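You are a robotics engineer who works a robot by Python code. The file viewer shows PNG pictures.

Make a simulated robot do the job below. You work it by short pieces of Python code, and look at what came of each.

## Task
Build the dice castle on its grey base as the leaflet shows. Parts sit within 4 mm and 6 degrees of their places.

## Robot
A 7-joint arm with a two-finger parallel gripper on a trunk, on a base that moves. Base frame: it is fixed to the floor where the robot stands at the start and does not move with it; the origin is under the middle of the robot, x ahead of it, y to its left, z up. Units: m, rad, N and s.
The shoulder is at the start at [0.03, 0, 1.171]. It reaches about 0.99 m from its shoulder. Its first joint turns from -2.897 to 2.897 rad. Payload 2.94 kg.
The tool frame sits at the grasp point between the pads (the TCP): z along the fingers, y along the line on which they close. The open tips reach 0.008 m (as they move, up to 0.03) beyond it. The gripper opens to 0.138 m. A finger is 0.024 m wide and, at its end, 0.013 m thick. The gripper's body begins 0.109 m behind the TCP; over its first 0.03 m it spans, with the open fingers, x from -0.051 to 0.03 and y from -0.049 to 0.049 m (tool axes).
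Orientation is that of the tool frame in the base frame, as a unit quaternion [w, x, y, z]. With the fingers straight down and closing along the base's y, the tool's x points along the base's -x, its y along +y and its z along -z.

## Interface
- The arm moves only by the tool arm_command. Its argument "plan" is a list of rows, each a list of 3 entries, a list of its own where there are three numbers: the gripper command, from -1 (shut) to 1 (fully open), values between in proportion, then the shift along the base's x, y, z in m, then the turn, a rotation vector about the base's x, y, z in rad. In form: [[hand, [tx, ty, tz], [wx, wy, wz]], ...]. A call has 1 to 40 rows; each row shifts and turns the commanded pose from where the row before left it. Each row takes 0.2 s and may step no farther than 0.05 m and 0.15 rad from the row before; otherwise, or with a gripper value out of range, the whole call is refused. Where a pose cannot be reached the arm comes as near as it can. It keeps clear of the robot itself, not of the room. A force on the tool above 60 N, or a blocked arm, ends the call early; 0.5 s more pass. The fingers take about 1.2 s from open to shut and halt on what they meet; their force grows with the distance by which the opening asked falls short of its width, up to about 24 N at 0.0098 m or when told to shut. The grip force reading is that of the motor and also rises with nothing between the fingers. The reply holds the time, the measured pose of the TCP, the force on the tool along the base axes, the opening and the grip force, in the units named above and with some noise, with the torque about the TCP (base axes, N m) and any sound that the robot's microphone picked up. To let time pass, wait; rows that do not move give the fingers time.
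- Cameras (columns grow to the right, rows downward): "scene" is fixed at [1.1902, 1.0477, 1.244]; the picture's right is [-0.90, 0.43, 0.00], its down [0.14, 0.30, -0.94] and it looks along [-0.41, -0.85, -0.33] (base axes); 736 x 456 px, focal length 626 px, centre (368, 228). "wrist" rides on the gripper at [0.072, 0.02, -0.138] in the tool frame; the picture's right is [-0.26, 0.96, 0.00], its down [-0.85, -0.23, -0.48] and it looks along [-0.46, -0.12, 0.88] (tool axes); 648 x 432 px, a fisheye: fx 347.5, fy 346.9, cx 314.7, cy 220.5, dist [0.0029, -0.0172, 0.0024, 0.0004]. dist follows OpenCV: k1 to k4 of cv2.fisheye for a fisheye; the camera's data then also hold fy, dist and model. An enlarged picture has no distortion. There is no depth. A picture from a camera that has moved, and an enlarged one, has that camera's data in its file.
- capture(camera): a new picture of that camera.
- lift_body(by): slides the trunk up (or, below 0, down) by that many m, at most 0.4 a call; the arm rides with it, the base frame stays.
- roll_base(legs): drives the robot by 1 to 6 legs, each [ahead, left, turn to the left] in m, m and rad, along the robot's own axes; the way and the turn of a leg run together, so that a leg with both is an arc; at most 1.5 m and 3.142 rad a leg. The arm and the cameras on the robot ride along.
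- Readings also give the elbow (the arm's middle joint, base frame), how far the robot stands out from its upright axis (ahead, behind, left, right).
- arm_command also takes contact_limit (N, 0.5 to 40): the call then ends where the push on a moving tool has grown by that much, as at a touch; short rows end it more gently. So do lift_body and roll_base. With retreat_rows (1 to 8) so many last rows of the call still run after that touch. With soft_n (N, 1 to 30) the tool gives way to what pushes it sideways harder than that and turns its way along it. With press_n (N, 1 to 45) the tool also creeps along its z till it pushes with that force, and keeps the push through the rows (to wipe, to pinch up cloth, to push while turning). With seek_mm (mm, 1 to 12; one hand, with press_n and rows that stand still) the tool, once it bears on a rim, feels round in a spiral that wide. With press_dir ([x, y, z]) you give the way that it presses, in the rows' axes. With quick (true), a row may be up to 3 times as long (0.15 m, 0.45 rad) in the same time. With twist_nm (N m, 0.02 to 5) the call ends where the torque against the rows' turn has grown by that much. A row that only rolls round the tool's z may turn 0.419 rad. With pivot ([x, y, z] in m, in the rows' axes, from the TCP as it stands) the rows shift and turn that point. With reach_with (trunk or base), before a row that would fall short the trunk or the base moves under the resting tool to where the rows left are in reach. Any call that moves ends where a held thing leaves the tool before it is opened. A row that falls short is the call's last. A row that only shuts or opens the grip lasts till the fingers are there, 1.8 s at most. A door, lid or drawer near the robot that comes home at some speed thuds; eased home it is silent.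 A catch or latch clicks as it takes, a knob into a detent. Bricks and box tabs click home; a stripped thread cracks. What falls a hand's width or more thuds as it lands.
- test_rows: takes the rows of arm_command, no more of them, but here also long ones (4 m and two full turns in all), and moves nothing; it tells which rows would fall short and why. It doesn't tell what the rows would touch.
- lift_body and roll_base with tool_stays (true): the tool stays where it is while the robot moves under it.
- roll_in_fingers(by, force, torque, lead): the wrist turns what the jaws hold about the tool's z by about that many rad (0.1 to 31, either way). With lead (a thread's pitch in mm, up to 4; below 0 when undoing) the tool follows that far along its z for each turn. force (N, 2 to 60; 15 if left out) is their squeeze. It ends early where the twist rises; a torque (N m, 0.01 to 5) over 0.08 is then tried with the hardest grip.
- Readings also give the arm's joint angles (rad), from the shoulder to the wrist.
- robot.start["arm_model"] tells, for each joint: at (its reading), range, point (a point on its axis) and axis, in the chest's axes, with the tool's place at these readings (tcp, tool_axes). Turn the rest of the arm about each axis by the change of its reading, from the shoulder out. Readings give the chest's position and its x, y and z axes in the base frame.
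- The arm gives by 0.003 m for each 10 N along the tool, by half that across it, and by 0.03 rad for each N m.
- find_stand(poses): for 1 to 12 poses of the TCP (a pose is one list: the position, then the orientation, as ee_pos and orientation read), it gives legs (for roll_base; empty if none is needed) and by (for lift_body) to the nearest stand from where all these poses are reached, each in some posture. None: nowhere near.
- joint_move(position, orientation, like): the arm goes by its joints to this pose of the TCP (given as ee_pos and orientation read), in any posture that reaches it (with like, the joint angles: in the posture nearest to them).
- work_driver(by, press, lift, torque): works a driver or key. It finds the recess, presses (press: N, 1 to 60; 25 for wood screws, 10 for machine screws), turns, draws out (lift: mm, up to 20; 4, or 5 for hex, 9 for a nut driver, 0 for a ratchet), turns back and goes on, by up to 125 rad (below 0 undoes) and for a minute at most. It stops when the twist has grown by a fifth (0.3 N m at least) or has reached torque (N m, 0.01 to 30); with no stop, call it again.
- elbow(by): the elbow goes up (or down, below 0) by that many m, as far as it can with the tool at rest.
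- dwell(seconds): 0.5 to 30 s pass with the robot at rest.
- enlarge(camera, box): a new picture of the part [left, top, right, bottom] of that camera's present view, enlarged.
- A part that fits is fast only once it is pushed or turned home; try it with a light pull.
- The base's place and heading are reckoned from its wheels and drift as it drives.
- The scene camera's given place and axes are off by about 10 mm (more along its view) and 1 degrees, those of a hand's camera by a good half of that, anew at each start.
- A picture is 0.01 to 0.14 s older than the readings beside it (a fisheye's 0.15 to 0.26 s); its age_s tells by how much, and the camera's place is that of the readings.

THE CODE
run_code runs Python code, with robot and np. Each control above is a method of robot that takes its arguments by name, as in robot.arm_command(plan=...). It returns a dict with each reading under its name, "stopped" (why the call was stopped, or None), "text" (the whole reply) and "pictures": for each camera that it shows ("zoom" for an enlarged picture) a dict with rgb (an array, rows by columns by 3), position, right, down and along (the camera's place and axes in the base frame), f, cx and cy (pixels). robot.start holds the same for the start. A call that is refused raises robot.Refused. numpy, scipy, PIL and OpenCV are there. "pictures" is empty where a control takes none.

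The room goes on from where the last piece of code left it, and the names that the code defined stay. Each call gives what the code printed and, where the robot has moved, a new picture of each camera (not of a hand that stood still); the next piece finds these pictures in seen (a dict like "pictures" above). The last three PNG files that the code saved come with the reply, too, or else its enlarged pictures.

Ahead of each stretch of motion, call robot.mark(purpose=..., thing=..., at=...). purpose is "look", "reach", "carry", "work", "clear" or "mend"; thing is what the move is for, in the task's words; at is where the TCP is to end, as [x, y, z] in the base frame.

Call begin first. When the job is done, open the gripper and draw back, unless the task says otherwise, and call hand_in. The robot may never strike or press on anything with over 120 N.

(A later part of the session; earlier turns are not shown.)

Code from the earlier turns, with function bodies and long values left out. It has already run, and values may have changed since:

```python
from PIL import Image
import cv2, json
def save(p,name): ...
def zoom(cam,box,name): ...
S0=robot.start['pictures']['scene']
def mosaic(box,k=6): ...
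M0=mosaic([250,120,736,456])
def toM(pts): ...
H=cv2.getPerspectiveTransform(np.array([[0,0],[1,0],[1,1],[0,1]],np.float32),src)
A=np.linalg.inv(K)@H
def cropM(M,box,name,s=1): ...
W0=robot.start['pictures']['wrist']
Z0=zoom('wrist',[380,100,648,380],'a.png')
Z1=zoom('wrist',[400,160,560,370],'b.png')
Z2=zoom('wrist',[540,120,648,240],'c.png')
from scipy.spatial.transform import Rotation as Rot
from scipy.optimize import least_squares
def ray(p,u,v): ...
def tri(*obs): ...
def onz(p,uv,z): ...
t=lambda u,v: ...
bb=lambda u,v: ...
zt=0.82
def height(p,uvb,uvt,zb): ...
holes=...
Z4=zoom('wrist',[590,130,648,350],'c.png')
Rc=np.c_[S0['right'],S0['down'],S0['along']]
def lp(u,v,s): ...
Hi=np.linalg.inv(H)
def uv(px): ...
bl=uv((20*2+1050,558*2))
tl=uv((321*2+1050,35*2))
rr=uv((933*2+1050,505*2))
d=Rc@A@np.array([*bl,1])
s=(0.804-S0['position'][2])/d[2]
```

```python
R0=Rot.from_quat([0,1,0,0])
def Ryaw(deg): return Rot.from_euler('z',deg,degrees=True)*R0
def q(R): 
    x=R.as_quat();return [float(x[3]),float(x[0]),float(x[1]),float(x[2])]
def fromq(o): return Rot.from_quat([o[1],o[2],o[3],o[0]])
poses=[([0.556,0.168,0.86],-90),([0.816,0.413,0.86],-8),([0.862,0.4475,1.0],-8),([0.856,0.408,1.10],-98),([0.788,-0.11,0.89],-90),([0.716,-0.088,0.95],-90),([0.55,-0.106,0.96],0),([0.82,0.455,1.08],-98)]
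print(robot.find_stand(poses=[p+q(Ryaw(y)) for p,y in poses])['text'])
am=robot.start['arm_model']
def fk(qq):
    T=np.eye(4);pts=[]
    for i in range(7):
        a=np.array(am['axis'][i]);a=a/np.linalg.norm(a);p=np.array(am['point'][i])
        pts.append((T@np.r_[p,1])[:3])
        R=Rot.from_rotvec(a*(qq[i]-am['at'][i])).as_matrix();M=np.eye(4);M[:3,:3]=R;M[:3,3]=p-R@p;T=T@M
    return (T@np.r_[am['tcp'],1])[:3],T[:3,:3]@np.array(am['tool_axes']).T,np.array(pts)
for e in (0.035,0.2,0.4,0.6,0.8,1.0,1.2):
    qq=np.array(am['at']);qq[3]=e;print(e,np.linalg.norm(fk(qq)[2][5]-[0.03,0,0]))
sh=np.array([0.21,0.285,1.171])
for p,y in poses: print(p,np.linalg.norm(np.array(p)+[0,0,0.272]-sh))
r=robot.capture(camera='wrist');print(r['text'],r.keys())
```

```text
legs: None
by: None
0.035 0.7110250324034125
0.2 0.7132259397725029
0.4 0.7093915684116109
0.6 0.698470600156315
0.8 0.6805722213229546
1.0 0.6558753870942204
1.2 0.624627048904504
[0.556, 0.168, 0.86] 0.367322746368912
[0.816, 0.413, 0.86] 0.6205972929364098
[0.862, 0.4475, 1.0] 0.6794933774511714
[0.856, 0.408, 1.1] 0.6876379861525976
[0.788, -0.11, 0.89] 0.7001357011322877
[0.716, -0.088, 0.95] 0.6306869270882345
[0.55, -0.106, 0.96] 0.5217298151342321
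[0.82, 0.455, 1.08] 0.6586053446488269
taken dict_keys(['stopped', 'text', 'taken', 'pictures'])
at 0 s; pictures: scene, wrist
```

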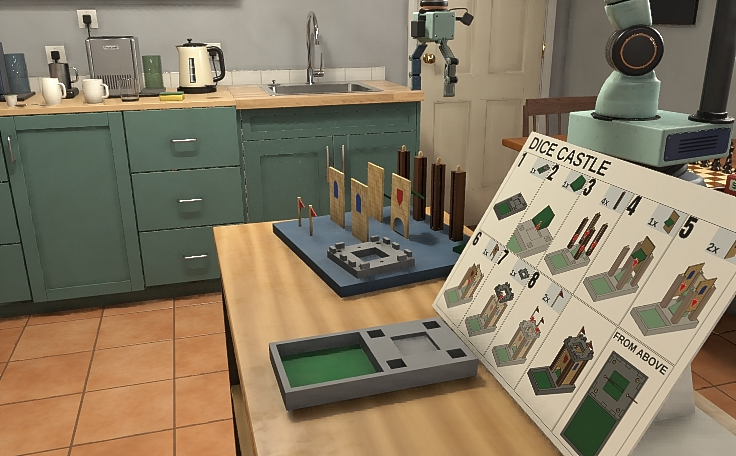

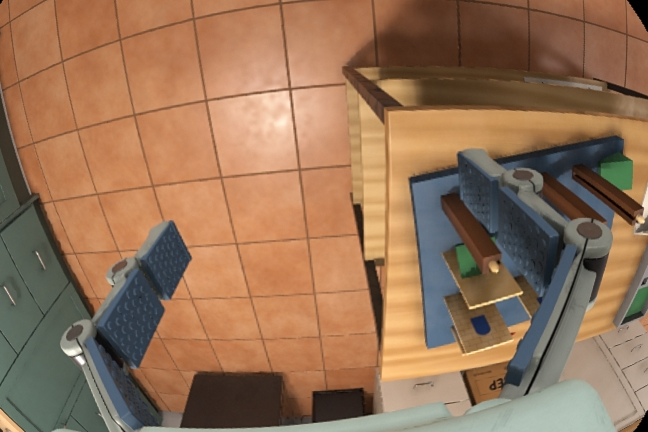

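```python
for idx in ([1],[2],[3],[4],[0,1,2,3,6,7],[0,1,2,3,5,6,7],[4,7]):
    print(idx,robot.find_stand(poses=[poses[i][0]+q(Ryaw(poses[i][1])) for i in idx])['text'].replace('\n',' '))
print(robot.test_rows(plan=[[1,[0.466,0.696,-0.08],[0,0,-0.14]]])['text'])
print(robot.test_rows(plan=[[1,[0.286,0.41,-0.08],[0,0,-0.14]]])['text'])
print(robot.test_rows(plan=[[1,[0.28,0.372,0.02],[0,0,-1.7]]])['text'])
print(robot.test_rows(plan=[[1,[0.212,-0.1465,-0.19],[0,0,-1.57]]])['text'])
for i in range(3):
    p=robot.capture(camera='wrist')['pictures']['wrist'];print(p['position'],p['along'])
```

```text
[1] legs: [[0.225, 0.45, 0.0]] by: 0.0
[2] legs: [[0.225, 0.45, 0.0]] by: 0.0
[3] legs: [[0.225, 0.45, 0.0]] by: 0.0
[4] legs: [[0.3, -0.45, 0.0]] by: 0.0
[0, 1, 2, 3, 6, 7] legs: [[0.225, 0.45, 0.0]] by: 0.0
[0, 1, 2, 3, 5, 6, 7] legs: None by: None
[4, 7] legs: None by: None
would fall short: row 1 (row 1: the arm is stretched; short by 0.29 m and 0.035 rad; no clear posture reaches the last pose from here; it does with the base 0.45 m ahead and 0.0 to the left; with reach_with the robot looks for a place from which the rows are in reach)
every row is in reach
every row is in reach
every row is in reach
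[ 0.3217 -0.2288  1.2169] [ 0.459  -0.1246 -0.8797]
[ 0.3217 -0.2288  1.2169] [ 0.459  -0.1246 -0.8797]
[ 0.3217 -0.2288  1.2169] [ 0.459  -0.1246 -0.8797]
at 0 s; pictures: scene, wrist
```

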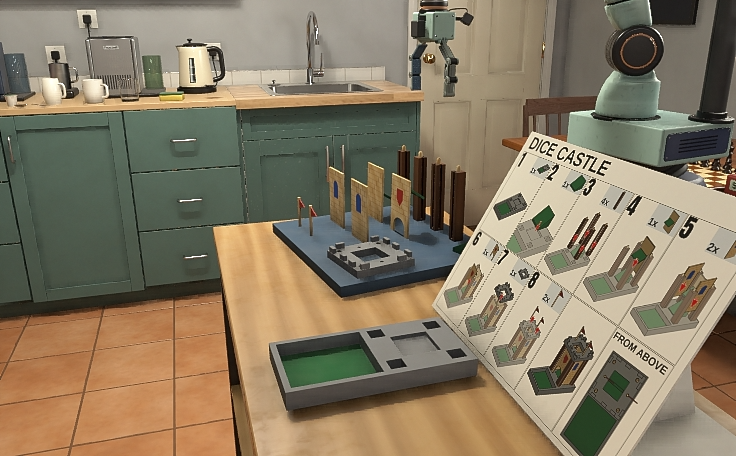

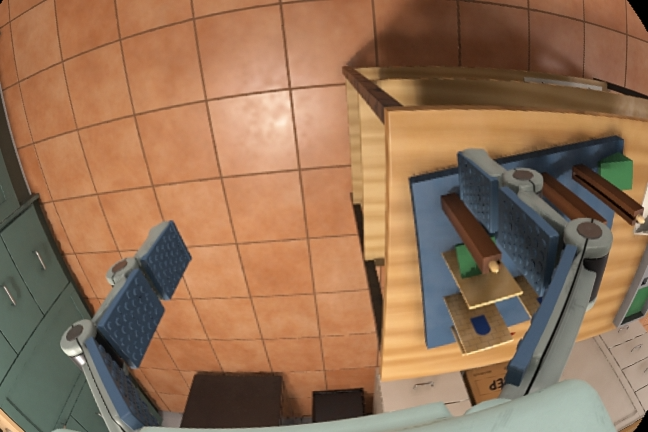

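```python
robot.mark(purpose='reach',thing='green ramp',at=[0.576,0.04,1.08])
r=robot.roll_base(legs=[[0.178,0.29,0.0]]);print(r['text'])
```

```text
t: 3.2
ee_pos: [0.5743, 0.0398, 1.0805]
orientation: [0.0, -0.001, 1.0, 0.0]
contact_force: [0.8, -0.5, 0.0]
wrist_torque: [0.03, -0.01, -0.01]
opening: 0.1382
grasp_force: 0.0
joint angles: [0.628, 0.267, 0.037, 1.866, -0.012, 1.009, -0.586]
elbow: [0.3126, 0.2134, 1.5101]
trunk travel left (down, up): [-0.392, 0.062]
robot x, y, heading: [0.1752, 0.2846, -0.003]
stands out: [0.447, 0.283, 0.283, 0.342]
chest position: [0.1784, 0.2882, 1.1716]
chest axes: [[1.0, 0.0021, 0.0002], [-0.0021, 1.0, 0.0002], [-0.0002, -0.0002, 1.0]]
at 3 s; pictures: scene, wrist
```

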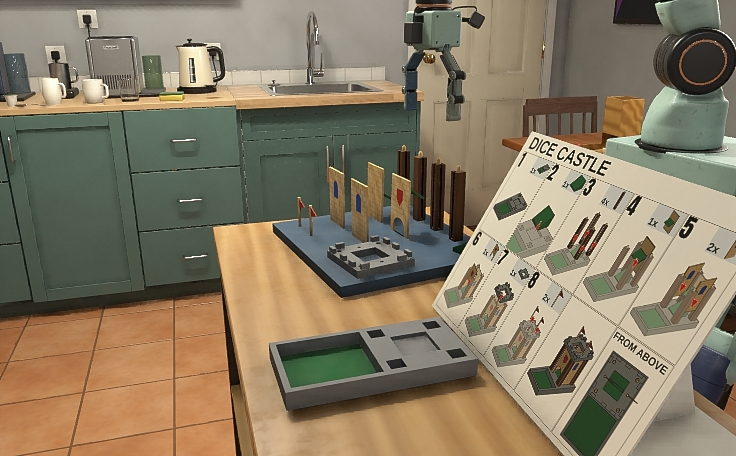

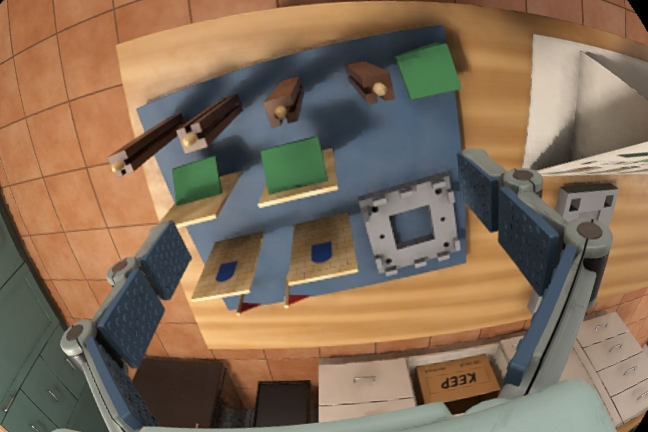

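```python
import time
last=r
def fish(xn,yn):
    rr=np.hypot(xn,yn)+1e-12;th=np.arctan(rr);kk=W0['dist'];td=th*(1+kk[0]*th**2+kk[1]*th**4+kk[2]*th**6+kk[3]*th**8)
    return W0['cx']+W0['f']*td*xn/rr,W0['cy']+W0['fy']*td*yn/rr
def unfish(u,v):
    a=(u-W0['cx'])/W0['f'];b=(v-W0['cy'])/W0['fy'];td=np.hypot(a,b)+1e-12;th=td;kk=W0['dist']
    for _ in range(20): th=td/(1+kk[0]*th**2+kk[1]*th**4+kk[2]*th**6+kk[3]*th**8)
    return np.tan(th)*a/td,np.tan(th)*b/td
def merge(tiles,F,CX,CY,W,H):
    out=np.zeros((H,W,3),np.float32);wt=np.zeros((H,W,1),np.float32)
    for p in tiles:
        s=F/p['f'];h,w_=p['rgb'].shape[:2]
        M=np.array([[s,0,CX-s*p['cx']+0.5*(s-1)],[0,s,CY-s*p['cy']+0.5*(s-1)]])
        im=p['rgb'].astype(np.float32)
        if s<0.7: im=cv2.GaussianBlur(im,(0,0),0.35/s)
        a=cv2.warpAffine(im,M,(W,H),flags=cv2.INTER_CUBIC,borderMode=cv2.BORDER_REPLICATE)
        wx=np.minimum(np.arange(w_)+1,w_-np.arange(w_)).clip(0,30);wy=np.minimum(np.arange(h)+1,h-np.arange(h)).clip(0,30)
        m=cv2.warpAffine(np.outer(wy,wx).astype(np.float32),M,(W,H),flags=cv2.INTER_NEAREST)[...,None]
        out+=a*m;wt+=m
    rgb=np.clip(out/np.maximum(wt,1e-3),0,255).astype(np.uint8);p=tiles[0]
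    return dict(rgb=rgb,f=F,cx=CX,cy=CY,position=p['position'],right=p['right'],down=p['down'],along=p['along'])
def wmos(box,F=1400,tile=130):
    x0,y0,x1,y1=box
    nx=max(1,int(np.ceil((x1-x0)/tile)));ny=max(1,int(np.ceil((y1-y0)/tile)))
    xs=np.linspace(x0,x1,nx+1);ys=np.linspace(y0,y1,ny+1);T=[]
    for i in range(nx):
        for j in range(ny):
            T.append(robot.enlarge(camera='wrist',box=[float(max(0,xs[i]-3)),float(max(0,ys[j]-3)),float(min(648,xs[i+1]+3)),float(min(432,ys[j+1]+3))])['pictures']['zoom'])
    U,V=np.meshgrid(np.linspace(x0,x1,9),np.linspace(y0,y1,9));a,b=unfish(U,V)
    m=merge(T,F,-a.min()*F,-b.min()*F,int((a.max()-a.min())*F),int((b.max()-b.min())*F))
    m.update(cam='wrist',ee=np.array(last['ee_pos']),R=fromq(last['orientation']),q=last['joint angles'],t=last['t'],open=last['opening'])
    return m
def smos(box,k=6):
    x0,y0,x1,y1=box;tw,th=736/k,456/k
    nx=max(1,int(np.ceil((x1-x0-4)/(tw-4))));ny=max(1,int(np.ceil((y1-y0-4)/(th-4))));T=[]
    for xa in (np.linspace(x0,x1-tw,nx) if nx>1 else [np.clip((x0+x1-tw)/2,0,736-tw)]):
        for ya in (np.linspace(y0,y1-th,ny) if ny>1 else [np.clip((y0+y1-th)/2,0,456-th)]):
            T.append(robot.enlarge(camera='scene',box=[float(xa),float(ya),float(xa+tw),float(ya+th)])['pictures']['zoom'])
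    m=merge(T,S0['f']*k,(S0['cx']-x0)*k,(S0['cy']-y0)*k,int((x1-x0)*k),int((y1-y0)*k))
    m.update(cam='scene',ee=np.array(last['ee_pos']),R=fromq(last['orientation']),q=last['joint angles'],t=last['t'],open=last['opening'])
    return m
M0['cam']='scene'
t0=time.time()
V1=wmos([100,15,480,320],F=1400)
print(V1['rgb'].shape,time.time()-t0,V1['position'],V1['R'].inv().apply(V1['position']-V1['ee']))
V1b=wmos([520,150,630,260],F=1000)
G1=smos([395,0,500,130])
im=Image.fromarray(V1['rgb']);im.resize((int(im.width*0.75),int(im.height*0.75))).save('a.png')
save(V1b,'b.png'); save(G1,'c.png')
```

```text
(1607, 2014, 3) 18.246273517608643 [0.4995 0.0583 1.2168] [ 0.0748  0.0186 -0.1363]
at 3 s; pictures: a.png, b.png, c.png
```

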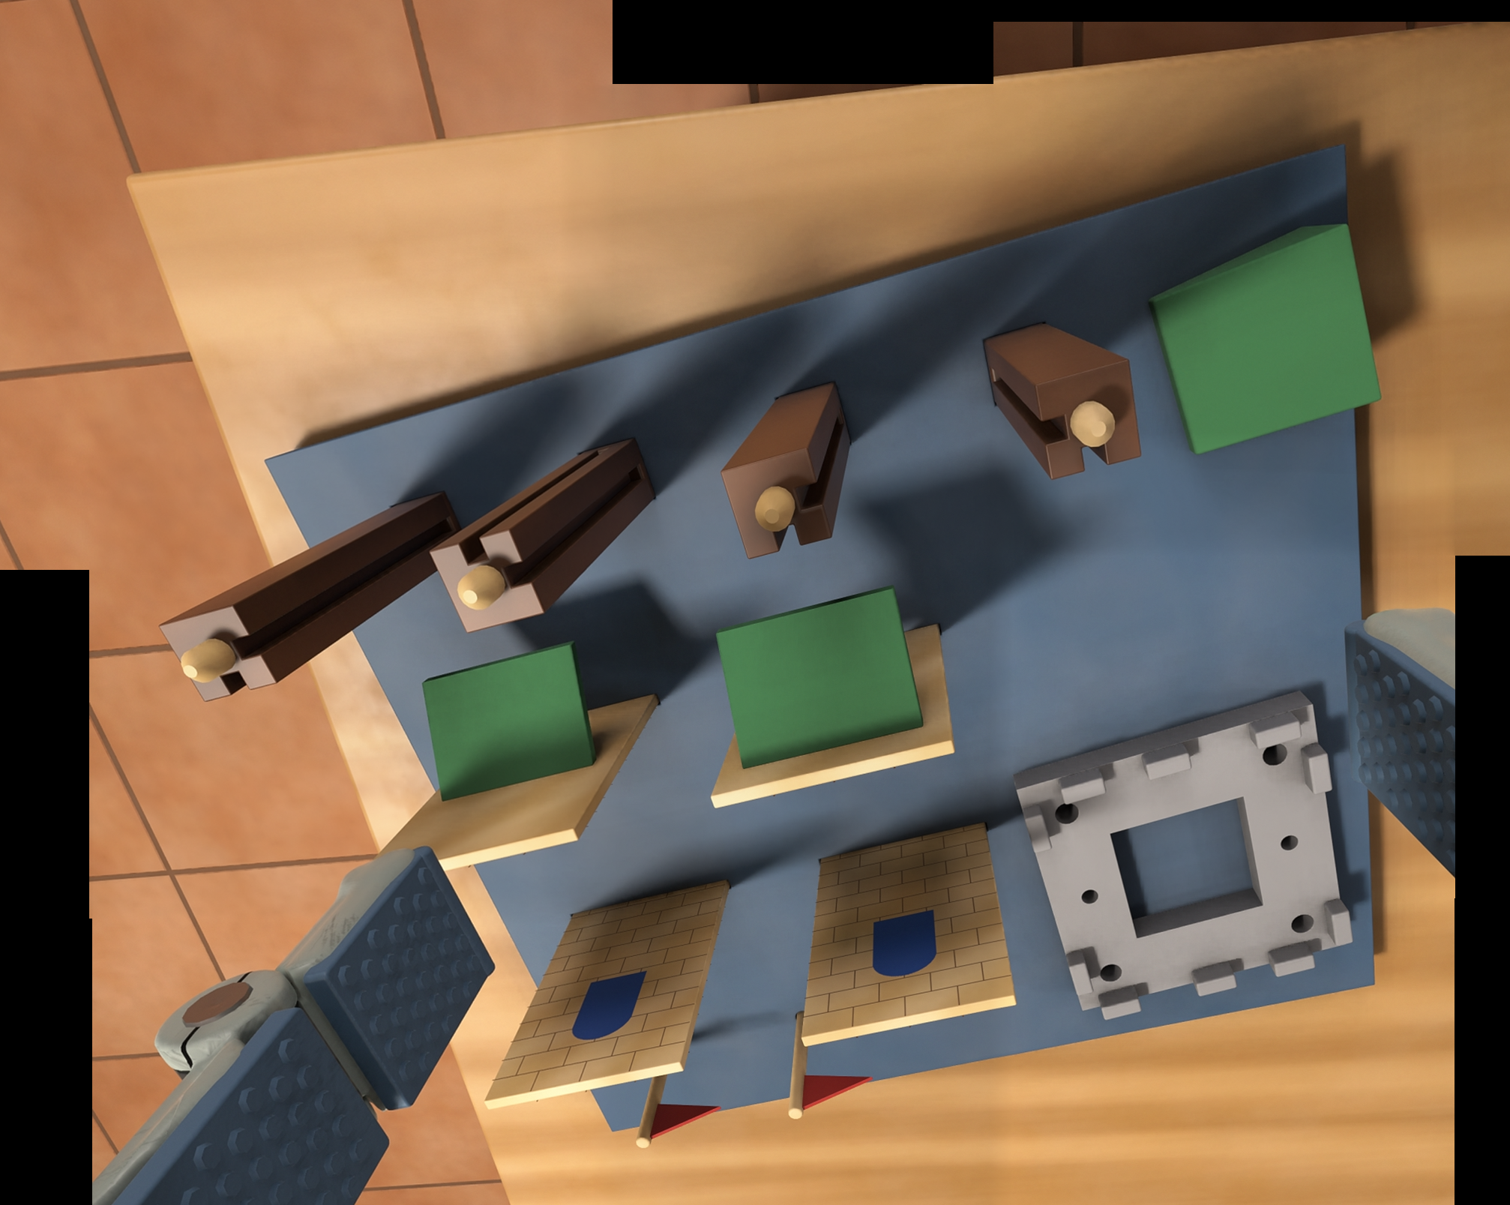

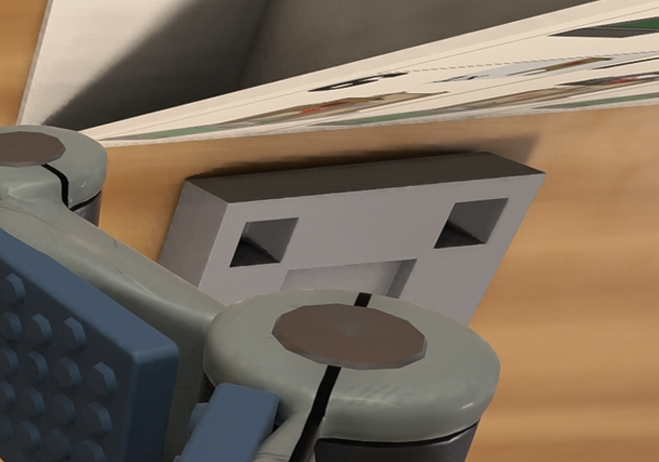

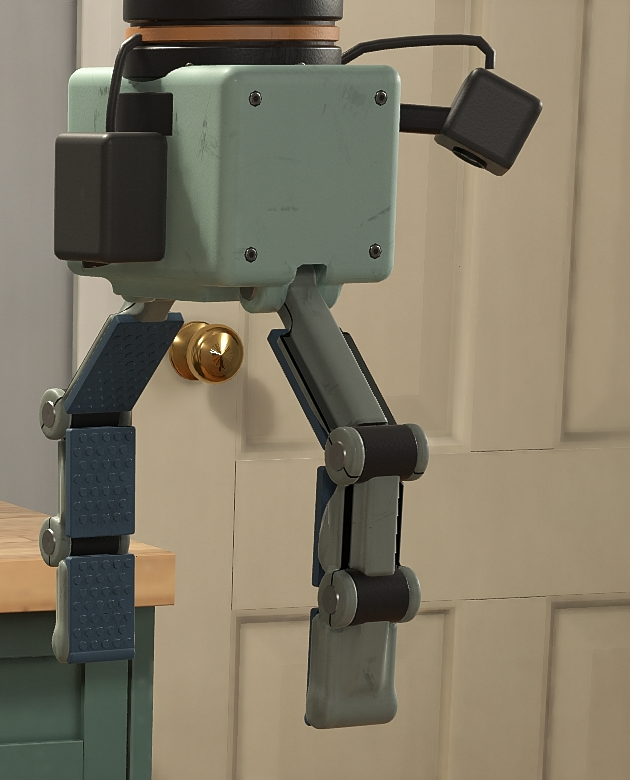

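```python
v=lambda a,b:(a/0.75,b/0.75)
pts={'tray+-':[(V1,v(613,1131)),(M0,t(35,520)),(Z1,(125,510))],'tray++':[(V1,v(1375,984)),(M0,t(444,901))],
'tray--':[(V1,v(266,460)),(Z1,(73,86))],'tray-+':[(V1,v(1345,144)),(Z2,(441,200))],
'p1':[(V1,v(191,671)),(M0,t(823,52)),(Z1,(314,309))],'p2':[(V1,v(470,597)),(M0,t(922,87))],'p3':[(V1,v(772,516)),(M0,t(1032,127))],'p4':[(V1,v(1097,430)),(M0,t(1153,171)),(Z2,(546,485))],
'f1':[(V1,v(643,1143)),(M0,t(194,364))],'f2':[(V1,v(796,1113)),(M0,t(263,414))],
'ch-':[(V1,v(1090,897)),(M0,t(555,663))],'ch+':[(V1,v(1289,843)),(M0,t(691,749))],'c--':[(V1,v(1066,813)),(M0,t(670,640))],'c+-':[(V1,v(1111,972)),(M0,t(435,688))],
'b--':[(V1b,(226,202)),(M0,bb(1033,30)),(Z4,(463,324))],'b-+':[(V1b,(545,173)),(M0,bb(1269,281)),(Z4,(645,311))],'b+-':[(M0,bb(12,188)),(Z4,(301,541))],
'gate+':[(V1,v(953,747)),(M0,t(862,267))],'gate-':[(V1,v(714,802)),(M0,t(758,222))],'bw+':[(V1,v(575,835)),(M0,t(702,195))],
's1-':[(V1,v(487,1104)),(M0,t(379,181))],'s1+':[(V1,v(682,1066)),(M0,t(461,222))],'s2-':[(V1,v(803,1041)),(M0,t(511,253))],'s2+':[(V1,v(1014,1000)),(M0,t(605,301))]}
def corr(p,d):
    Rm=np.c_[p['right'],p['down'],p['along']];U,_,Vt=np.linalg.svd(Rm);Rm=U@Vt
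    R2=Rm@Rot.from_rotvec(d[3:6]).as_matrix()
    o=dict(p);o.update(position=p['position']+Rm@d[:3],right=R2[:,0],down=R2[:,1],along=R2[:,2]);return o
def wcorr(p,d):
    Rw=Rot.from_rotvec(d[3:6]);o=dict(p);o.update(position=p['position']+d[:3],right=Rw.apply(p['right']),down=Rw.apply(p['down']),along=Rw.apply(p['along']));return o
def proj(p,X):
    D=np.asarray(X)-p['position'];z=D@p['along'];return np.stack([p['cx']+p['f']*(D@p['right'])/z,p['cy']+p['f']*(D@p['down'])/z],-1)
def cc(p,x):
    if p is M0: return corr(p,x[:6])
    o=corr(p,x[6:12])
    if not(p is V1 or p is V1b): o=wcorr(o,np.r_[x[12:14],0,0,0,x[14]])
    return o
names=list(pts)
def res(x):
    out=[x[:3]/0.01,x[3:6]/0.017,x[6:9]/0.005,x[9:12]/0.01,x[12:15]/0.004]
    for i,n in enumerate(names):
        for p,uv_ in pts[n]: out.append((proj(cc(p,x),x[15+3*i:18+3*i])-uv_)/1.2)
    X=dict(zip(names,x[15:].reshape(-1,3)))
    for grp in (['tray+-','tray++','tray--','tray-+'],['p1','p2','p3','p4'],['b--','b-+','b+-'],['s1-','s1+','s2-','s2+','gate+','gate-','bw+']):
        z=np.array([X[g][2] for g in grp]);out.append((z-z.mean())/0.0002)
    return np.concatenate(out)
x0=np.r_[np.zeros(15),np.concatenate([tri(*pts[n])[0] for n in names])]
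sol=least_squares(res,x0,loss='soft_l1',x_scale=0.01);xs0=sol.x
print(sol.x[:15],np.abs(sol.fun).max())
for i,n in enumerate(names): print(n,sol.x[15+3*i:18+3*i])
V1c=cc(V1,xs0);M0c=cc(M0,xs0);zt=sol.x[17]
print('ramp',tri((V1c,v(1347,224)),(cc(Z2,xs0),(487,271))),tri((V1c,v(1381,399)),(cc(Z2,xs0),(467,374))),tri((V1c,v(1196,454)),(M0c,t(1116,665))),onz(V1c,v(1305,227),zt),onz(V1c,v(1149,299),zt))
print('p4 corners',tri((V1c,v(1141,455)),(M0c,t(1142,217))),tri((V1c,v(1129,360)),(M0c,t(1197,210))),tri((V1c,v(1053,479)),(M0c,t(1107,204))))
print('leaf',onz(cc(V1b,xs0),(88,140),zt-0.018))
```

```text
[-0.0015 -0.0039  0.0075  0.0123  0.0039  0.0056  0.0019 -0.0002  0.0003 -0.0143 -0.0005 -0.0065 -0.0018 -0.0051  0.0007] 2.5946531770010024
tray+- [ 0.8242 -0.1628  0.8392]
tray++ [0.8273 0.1981 0.8392]
tray-- [ 0.5041 -0.1605  0.8392]
tray-+ [0.5064 0.2001 0.8392]
p1 [ 0.5394 -0.1164  0.9858]
p2 [ 0.54   -0.0463  0.9859]
p3 [0.5404 0.0241 0.9859]
p4 [0.5409 0.0941 0.9859]
f1 [ 0.78   -0.1165  0.9015]
f2 [ 0.7803 -0.0512  0.9013]
ch- [0.7403 0.0825 0.8537]
ch+ [0.7355 0.1625 0.8535]
c-- [0.7001 0.0797 0.8534]
c+- [0.7803 0.0849 0.8532]
b-- [0.75   0.3666 0.8451]
b-+ [0.768  0.4857 0.8452]
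b+- [0.9881 0.3331 0.8453]
gate+ [0.617  0.048  0.9534]
gate- [ 0.6166 -0.0207  0.9532]
bw+ [ 0.6163 -0.0626  0.9533]
s1- [ 0.7045 -0.1317  0.9532]
s1+ [ 0.7049 -0.0627  0.9534]
s2- [ 0.7054 -0.0216  0.9531]
s2+ [0.7059 0.0472 0.9533]
ramp (array([0.525 , 0.1859, 0.8762]), [0.0003, 0.0003]) (array([0.5734, 0.1935, 0.8768]), [0.0001, 0.0001]) (array([0.5814, 0.1451, 0.8473]), [0.0, 0.0]) [0.525  0.1872 0.8392] [0.5324 0.1379 0.8392]
p4 corners (array([0.5507, 0.1041, 0.9744]), [0.0002, 0.0002]) (array([0.531 , 0.1044, 0.9745]), [0.0, 0.0]) (array([0.5507, 0.0847, 0.9743]), [0.0002, 0.0002])
leaf [0.7211 0.3263 0.8212]
at 3 s; pictures: none, as the robot has not moved
```

```python
lib=r'''
from scipy.spatial import ConvexHull
from scipy.ndimage import map_coordinates, gaussian_filter1d
import copy
def boxv(x0,x1,y0,y1,z0,z1): return np.array([[x,y,z] for x in(x0,x1) for y in(y0,y1) for z in(z0,z1)],float)
def loop(P): return [[P[i],P[(i+1)%len(P)]] for i in range(len(P))]
def rect(x0,x1,y0,y1,z): return loop([(x0,y0,z),(x1,y0,z),(x1,y1,z),(x0,y1,z)])
def verts(x0,x1,y0,y1,z0,z1): return [[(x,y,z0),(x,y,z1)] for x in(x0,x1) for y in(y0,y1)]
def circ(x,y,z,r,n=12):
    r=r/np.cos(np.pi/n);return loop([(x+r*np.cos(a),y+r*np.sin(a),z) for a in np.arange(n)*2*np.pi/n])
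def sil(r,z0,z1,c):
    d=c[:2]/np.linalg.norm(c[:2]);n=np.array([-d[1],d[0]])*r
    return [[(s*n[0],s*n[1],z0),(s*n[0],s*n[1],z1)] for s in(-1,1)]
def edges(ty,D,c):
    if ty=='tray':
        a,b=D['tx']/2,D['ty']/2;E=rect(-a,a,-b,b,0)+verts(-a,a,-b,b,0,-.018)
    elif ty=='post':
        a=D['pw']/2;g=D['gw']/2;e=a-D['gd'];Lp=D['pl']
        P=[(-a,-a),(a,-a),(a,-g),(e,-g),(e,g),(a,g),(a,a),(g,a),(g,e),(-g,e),(-g,a),(-a,a)]
        E=loop([(x,y,0) for x,y in P])+verts(-a,a,-a,a,0,-Lp)+[[(x,y,0),(x,y,-.125)] for x,y in[(a,g),(a,-g),(g,a),(-g,a)]]+rect(-a,a,-a,a,-Lp)
    elif ty in('side','back','gate'):
        a,b=D['wt']/2,D['ww']/2;h=D['wh'];E=rect(-a,a,-b,b,0)+verts(-a,a,-b,b,0,-h+.004)
        if ty!='gate': E+=[[(s*a,-b+.004,-h),(s*a,b-.004,-h)] for s in(-1,1)]
    elif ty=='ramp':
        a,b=D['rl']/2,D['rw']/2;h0,h1=D['r0'],D['r1']
        E=loop([(a,-b,h0),(a,b,h0),(-a,b,h1),(-a,-b,h1)])+rect(-a,a,-b,b,0)+[[(a,s*b,0),(a,s*b,h0)] for s in(-1,1)]+[[(-a,s*b,0),(-a,s*b,h1)] for s in(-1,1)]
    elif ty=='crown':
        a=D['cw']/2;i=D['ci']/2;h=D['ch'];s=D['sp']/2
        E=rect(-a,a,-a,a,0)+rect(-a,a,-a,a,-h)+verts(-a,a,-a,a,0,-h)+rect(-i,i,-i,i,0)
        for x in(-s,s):
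            for y in(-s,s): E+=circ(x,y,0,D['cr'])
        for y in(-s,s): E+=circ(0,y,0,D['fr'])
    elif ty=='base':
        b=D['bw']/2;x0,x1=-D['b0'],D['b1'];s=D['sp']/2;a=D['hw']/2;p=D['rp']/2
        E=rect(x0,x1,-b,b,0)+verts(x0,x1,-b,b,0,-.022)+rect(-p,p,-p,p,0)+rect(D['t0'],D['t1'],-D['tw']/2,D['tw']/2,0)
        for x in(-s,s):
            for y in(-s,s): E+=rect(x-a,x+a,y-a,y+a,0)
    elif ty=='flag':
        r=D['fp'];E=sil(r,-.002,-D['fl']+.003,c)+[[(0,r+.001,-D['f1']),(0,D['fy'],-D['f1'])],[(0,r,-D['f0']),(0,D['fy'],-D['f1'])]]
    return np.array(E,float)
def solids(ty,D):
    if ty=='tray': a,b=D['tx']/2,D['ty']/2;return [boxv(-a,a,-b,b,-.02,0)]
    if ty=='post':
        a=D['pw']/2;return [boxv(-a,a,-a,a,-D['pl'],0),np.array([[.005*np.cos(k),.005*np.sin(k),z] for k in np.arange(8)*np.pi/4 for z in(0.0003,.0135)])]
    if ty in('side','back','gate'):
        a,b=D['wt']/2,D['ww']/2;S=[boxv(-a,a,-b,b,-D['wh'],0)]
        if ty!='side':
            z=-.018 if ty=='gate' else -.05
            S.append(np.array([[x,y,zz+dz] for x,zz in[(-a,z),(-.043,z-.023)] for y in(-.029,.029) for dz in(-.005,.004)]))
        return S
    if ty=='ramp':
        a,b=D['rl']/2,D['rw']/2;return [np.array([[x,y,z] for y in(-b,b) for x,z in[(a,0),(a,D['r0']),(-a,D['r1']),(-a,0)]])]
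    if ty=='crown':
        a=D['cw']/2;i=D['ci']/2;h=D['ch'];S=[boxv(-a,-i,-a,a,-h,0),boxv(i,a,-a,a,-h,0),boxv(-a,a,i,a,-h,0),boxv(-a,a,-a,-i,-h,0)]
        for s in(-1,1):
            for y in(-.032,0,.040): S.append(boxv(-a-.001,-a+.008,y-.009,y+.009,-.001,.0095)*[s,s,1])
            for x in(-.040,.032): S.append(boxv(x-.009,x+.009,-a-.001,-a+.008,-.001,.0095)*[s,s,1])
        return S
    if ty=='base': b=D['bw']/2;return [boxv(-D['b0'],D['b1'],-b,b,-.024,0)]
    if ty=='flag': return [boxv(-.002,.002,-.002,.002,-D['fl'],0),np.array([[x,y,z] for x in(-.0004,.0004) for y,z in[(0,-.003),(0,-.017),(.028,-.017)]])]
def T6(p):
    T=np.eye(4);T[:3,:3]=(Rot.from_rotvec([p[3],p[4],0])*Rot.from_rotvec([0,0,p[5]])).as_matrix();T[:3,3]=p[:3];return T
def P6(T):
    z=T[:3,2];ax=np.cross([0,0,1],z);s=np.linalg.norm(ax);rv=ax/s*np.arctan2(s,z[2]) if s>1e-12 else np.zeros(3)
    Rz=Rot.from_rotvec(rv).inv().as_matrix()@T[:3,:3];return np.r_[T[:3,3],rv[:2],np.arctan2(Rz[1,0],Rz[0,0])]
def TR(p,R): T=np.eye(4);T[:3,:3]=R.as_matrix();T[:3,3]=p;return T
def ap(T,X): return np.asarray(X)@T[:3,:3].T+T[:3,3]
def tipz(o): return float(np.interp(o,TIP[0],TIP[1]))
def hand_solids(V):
    if 'ee' not in V: return []
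    T=TR(V['ee'],V['R']);o=V['open']/2;tz=tipz(V['open'])+.002;S=[boxv(-.053,.032,-.051,.051,-.17,-.105)]
    for s in(-1,1):
        S.append(boxv(-.015,.015,o-.002,o+.018,tz-.08,tz)*[1,s,1]);S.append(boxv(-.017,.017,o,o+.023,tz-.085,tz-.027)*[1,s,1])
        S.append(np.r_[boxv(-.016,.016,o-.002,o+.022,tz-.08,tz-.075),boxv(-.016,.016,.025,.05,-.11,-.105)]*[1,s,1])
    return [ap(T,s) for s in S]
def hulls(Sv): return [ConvexHull(s).equations for s in Sv]
def visible(C,X,HS,eps=1.2e-4):
    vis=np.ones(len(X),bool);d=C-X
    for Hh in HS:
        a=X@Hh[:,:3].T+Hh[:,3]+eps;b=d@Hh[:,:3].T
        with np.errstate(divide='ignore',invalid='ignore'): tt=-a/b
        lo=np.where(b<0,tt,-np.inf).max(1).clip(0);hi=np.where(b>0,tt,np.inf).min(1).clip(None,1)
        vis&=~(lo<hi)
    return vis
def samples(V,cam,objs,D,only=None,step=16):
    # objs: name -> (type,T)
    HS=hulls([ap(T,s) for ty,T in objs.values() for s in solids(ty,D)]+hand_solids(V)+EXTRA);out={}
    Hh,Ww=V['rgb'].shape[:2]
    for n,(ty,T) in objs.items():
        if only and n not in only: continue
        c=ap(np.linalg.inv(T),cam['position']);E=ap(T,edges(ty,D,c));ok=((E-cam['position'])@cam['along']>.02).all(1)
        U=proj(cam,E);ln=np.linalg.norm(U[:,1]-U[:,0],axis=1);I=[];Ss=[];hl=[]
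        for i in np.where(ok&(ln>3)&(ln<6000))[0]:
            m=min(4,ln[i]*.3);k=max(1,int((ln[i]-2*m)/step));k=min(k,24)
            for s in (m+(np.arange(k)+.5)/k*(ln[i]-2*m))/ln[i]: I.append(i);Ss.append(s);hl.append(min(step/2,(ln[i]-2*m)/k/2))
        if not I: continue
        I=np.array(I);Ss=np.array(Ss);hl=np.array(hl);dE=E[I,1]-E[I,0];X=E[I,0]+Ss[:,None]*dE;u=proj(cam,X)
        ds=((hl+1)/ln[I])[:,None]*dE
        g=(u[:,0]>10)&(u[:,0]<Ww-10)&(u[:,1]>10)&(u[:,1]<Hh-10)
        if not g.any(): continue
        g&=visible(cam['position'],X+ds,HS)&visible(cam['position'],X-ds,HS)
        if g.any(): out[n]=dict(I=I[g],s=Ss[g],hl=hl[g],u=u[g],t=((U[:,1]-U[:,0])/(ln[:,None]+1e-9))[I[g]],c=c)
    return out
def detect(V,sm,R=5,thr=1.6):
    if 'fl' not in V: V['fl']=V['rgb'].astype(np.float32)
    out={}
    for n,S in sm.items():
        tt=S['t'];nn=np.c_[-tt[:,1],tt[:,0]];o=np.arange(-R-3,R+3.01,.5);a=np.linspace(-1,1,9)
        Pp=S['u'][:,None,None]+nn[:,None,None]*o[None,:,None,None]+tt[:,None,None]*(S['hl'][:,None]*a)[:,None,:,None]-.5
        sh=Pp.shape[:3];Q=Pp.reshape(sh[0],-1,2).astype(np.float32)
        pr=cv2.remap(V['fl'],Q[...,0],Q[...,1],cv2.INTER_LINEAR).reshape(*sh,3);blank=(pr.sum(-1)==0).mean((1,2))>0.3;pr=pr.mean(2)
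        g=np.linalg.norm(gaussian_filter1d(pr,1.6,axis=1,order=1,mode='nearest'),axis=2)*2
        pk=(g[:,1:-1]>g[:,:-2])&(g[:,1:-1]>=g[:,2:])&(np.abs(o[1:-1])<=R)
        sc=np.where(pk,np.sqrt(g[:,1:-1])*np.exp(-.5*(o[1:-1]/(.8*R))**2),0);j=sc.argmax(1)+1;ar=np.arange(len(j))
        y0,y1,y2=g[ar,j-1],g[ar,j],g[ar,j+1];off=o[j]+.25*(y0-y2)/(y0-2*y1+y2-1e-9)
        ok=(sc.max(1)>0)&(y1>thr)&~blank
        if ok.any(): out[n]=dict(I=S['I'][ok],s=S['s'][ok],m=(S['u']+nn*off[:,None])[ok],n=nn[ok],w=np.clip(y1[ok]/8,.25,1),c=S['c'])
    return out
def eres(cam,ty,T,D,O):
    E=edges(ty,D,O['c'])[O['I']];X=ap(T,E[:,0]+O['s'][:,None]*(E[:,1]-E[:,0]))
    return ((proj(cam,X)-O['m'])*O['n']).sum(1)*O['w']
def draw(V,cam,objs,D,name,only=None,crop=None,s=1,pad=40,maxw=1100):
    HS=hulls([ap(T,x) for ty,T in objs.values() for x in solids(ty,D)]+hand_solids(V)+EXTRA);UU=[]
    for n,(ty,T) in objs.items():
        if only and n not in only: continue
        E=ap(T,edges(ty,D,ap(np.linalg.inv(T),cam['position'])))
        X=np.concatenate([np.linspace(a,b,max(2,int(np.linalg.norm(a-b)/.0012))) for a,b in E]);X=X[visible(cam['position'],X,HS)&((X-cam['position'])@cam['along']>.02)];UU.append(proj(cam,X))
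    U=np.concatenate(UU);Hh,Ww=V['rgb'].shape[:2];U=U[(U[:,0]>0)&(U[:,0]<Ww)&(U[:,1]>0)&(U[:,1]<Hh)]
    if crop is None: crop=[U[:,0].min()-pad,U[:,1].min()-pad,U[:,0].max()+pad,U[:,1].max()+pad] if len(U) else [0,0,Ww,Hh]
    x0,y0,x1,y1=[int(k) for k in (max(0,crop[0]),max(0,crop[1]),min(Ww,crop[2]),min(Hh,crop[3]))]
    s=min(s,maxw/max(x1-x0,y1-y0));im=cv2.resize(V['rgb'][y0:y1,x0:x1],None,fx=s,fy=s,interpolation=cv2.INTER_CUBIC if s>1 else cv2.INTER_AREA)
    for a,b in ((U-[x0,y0])*s).astype(int):
        if 0<=a<im.shape[1] and 0<=b<im.shape[0]: im[b,a]=(0,255,255)
    if name: Image.fromarray(im).save(name)
    return im
def side(ims,name):
    h=max(i.shape[0] for i in ims);Image.fromarray(np.concatenate([np.pad(i,((0,h-i.shape[0]),(0,4),(0,0))) for i in ims],1)).save(name)
'''
open('lib1.py','w').write(lib);exec(lib)
TIP=([0,0.07,0.138],[0.02,0.03,0.008])
EXTRA=[np.array([[0.718,0.318,0.82],[0.565,0.335,1.078],[0.635,0.745,1.08],[0.79,0.735,0.82],[0.712,0.318,0.816],[0.56,0.335,1.074],[0.63,0.745,1.076],[0.784,0.735,0.816]])]
D=dict(tx=.32,ty=.3607,pw=.0197,gw=.0056,gd=.0054,pl=.15,wt=.004,ww=.069,wh=.13,rl=.049,rw=.049,r0=.008,r1=.037,cw=.112,ci=.052,ch=.014,sp=.0802,cr=.0047,fr=.0036,bw=.12,b0=.06,b1=.18,hw=.0207,rp=.0512,t0=.06,t1=.172,tw=.104,fp=.003,fl=.078,f0=.002,f1=.018,fy=.032)
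X=dict(zip(names,xs0[15:].reshape(-1,3)))
rad=np.radians
yb=rad(-8.2)
bc=(X['b--']+X['b-+'])/2+0.06*np.array([np.cos(yb),np.sin(yb),0])
OB={'tray':('tray',np.r_[0.6655,0.0187,0.8392,0,0,rad(-.43)]),'base':('base',np.r_[bc,0,0,yb]),
'ramp':('ramp',np.r_[0.553,0.1657,0.8392,0,0,rad(-81.3)]),'crown':('crown',np.r_[(X['ch-']+X['ch+'])/2,0,0,rad(3.5)]),
'gate':('gate',np.r_[(X['gate-']+X['gate+'])/2,0,0,rad(-.4)]),'back':('back',np.r_[X['bw+']+[-.0002,-.0345,0],0,0,rad(-.4)]),
's1':('side',np.r_[(X['s1-']+X['s1+'])/2,0,0,rad(-.4)]),'s2':('side',np.r_[(X['s2-']+X['s2+'])/2,0,0,rad(-.4)]),
'f1':('flag',np.r_[X['f1'],0,0,0]),'f2':('flag',np.r_[X['f2'],0,0,0])}
for n,y in dict(p1=0,p2=90,p3=0,p4=-90).items(): OB[n]=('post',np.r_[X[n][:2],0.9744,0,0,rad(y-.4)])
objs={n:(ty,T6(p)) for n,(ty,p) in OB.items()}
draw(V1,V1c,objs,D,'a.png',only=[n for n in OB if n!='base'],maxw=1400);draw(M0,M0c,objs,D,'b.png',maxw=1500);
```

```text
at 3 s; pictures: a.png, b.png
```

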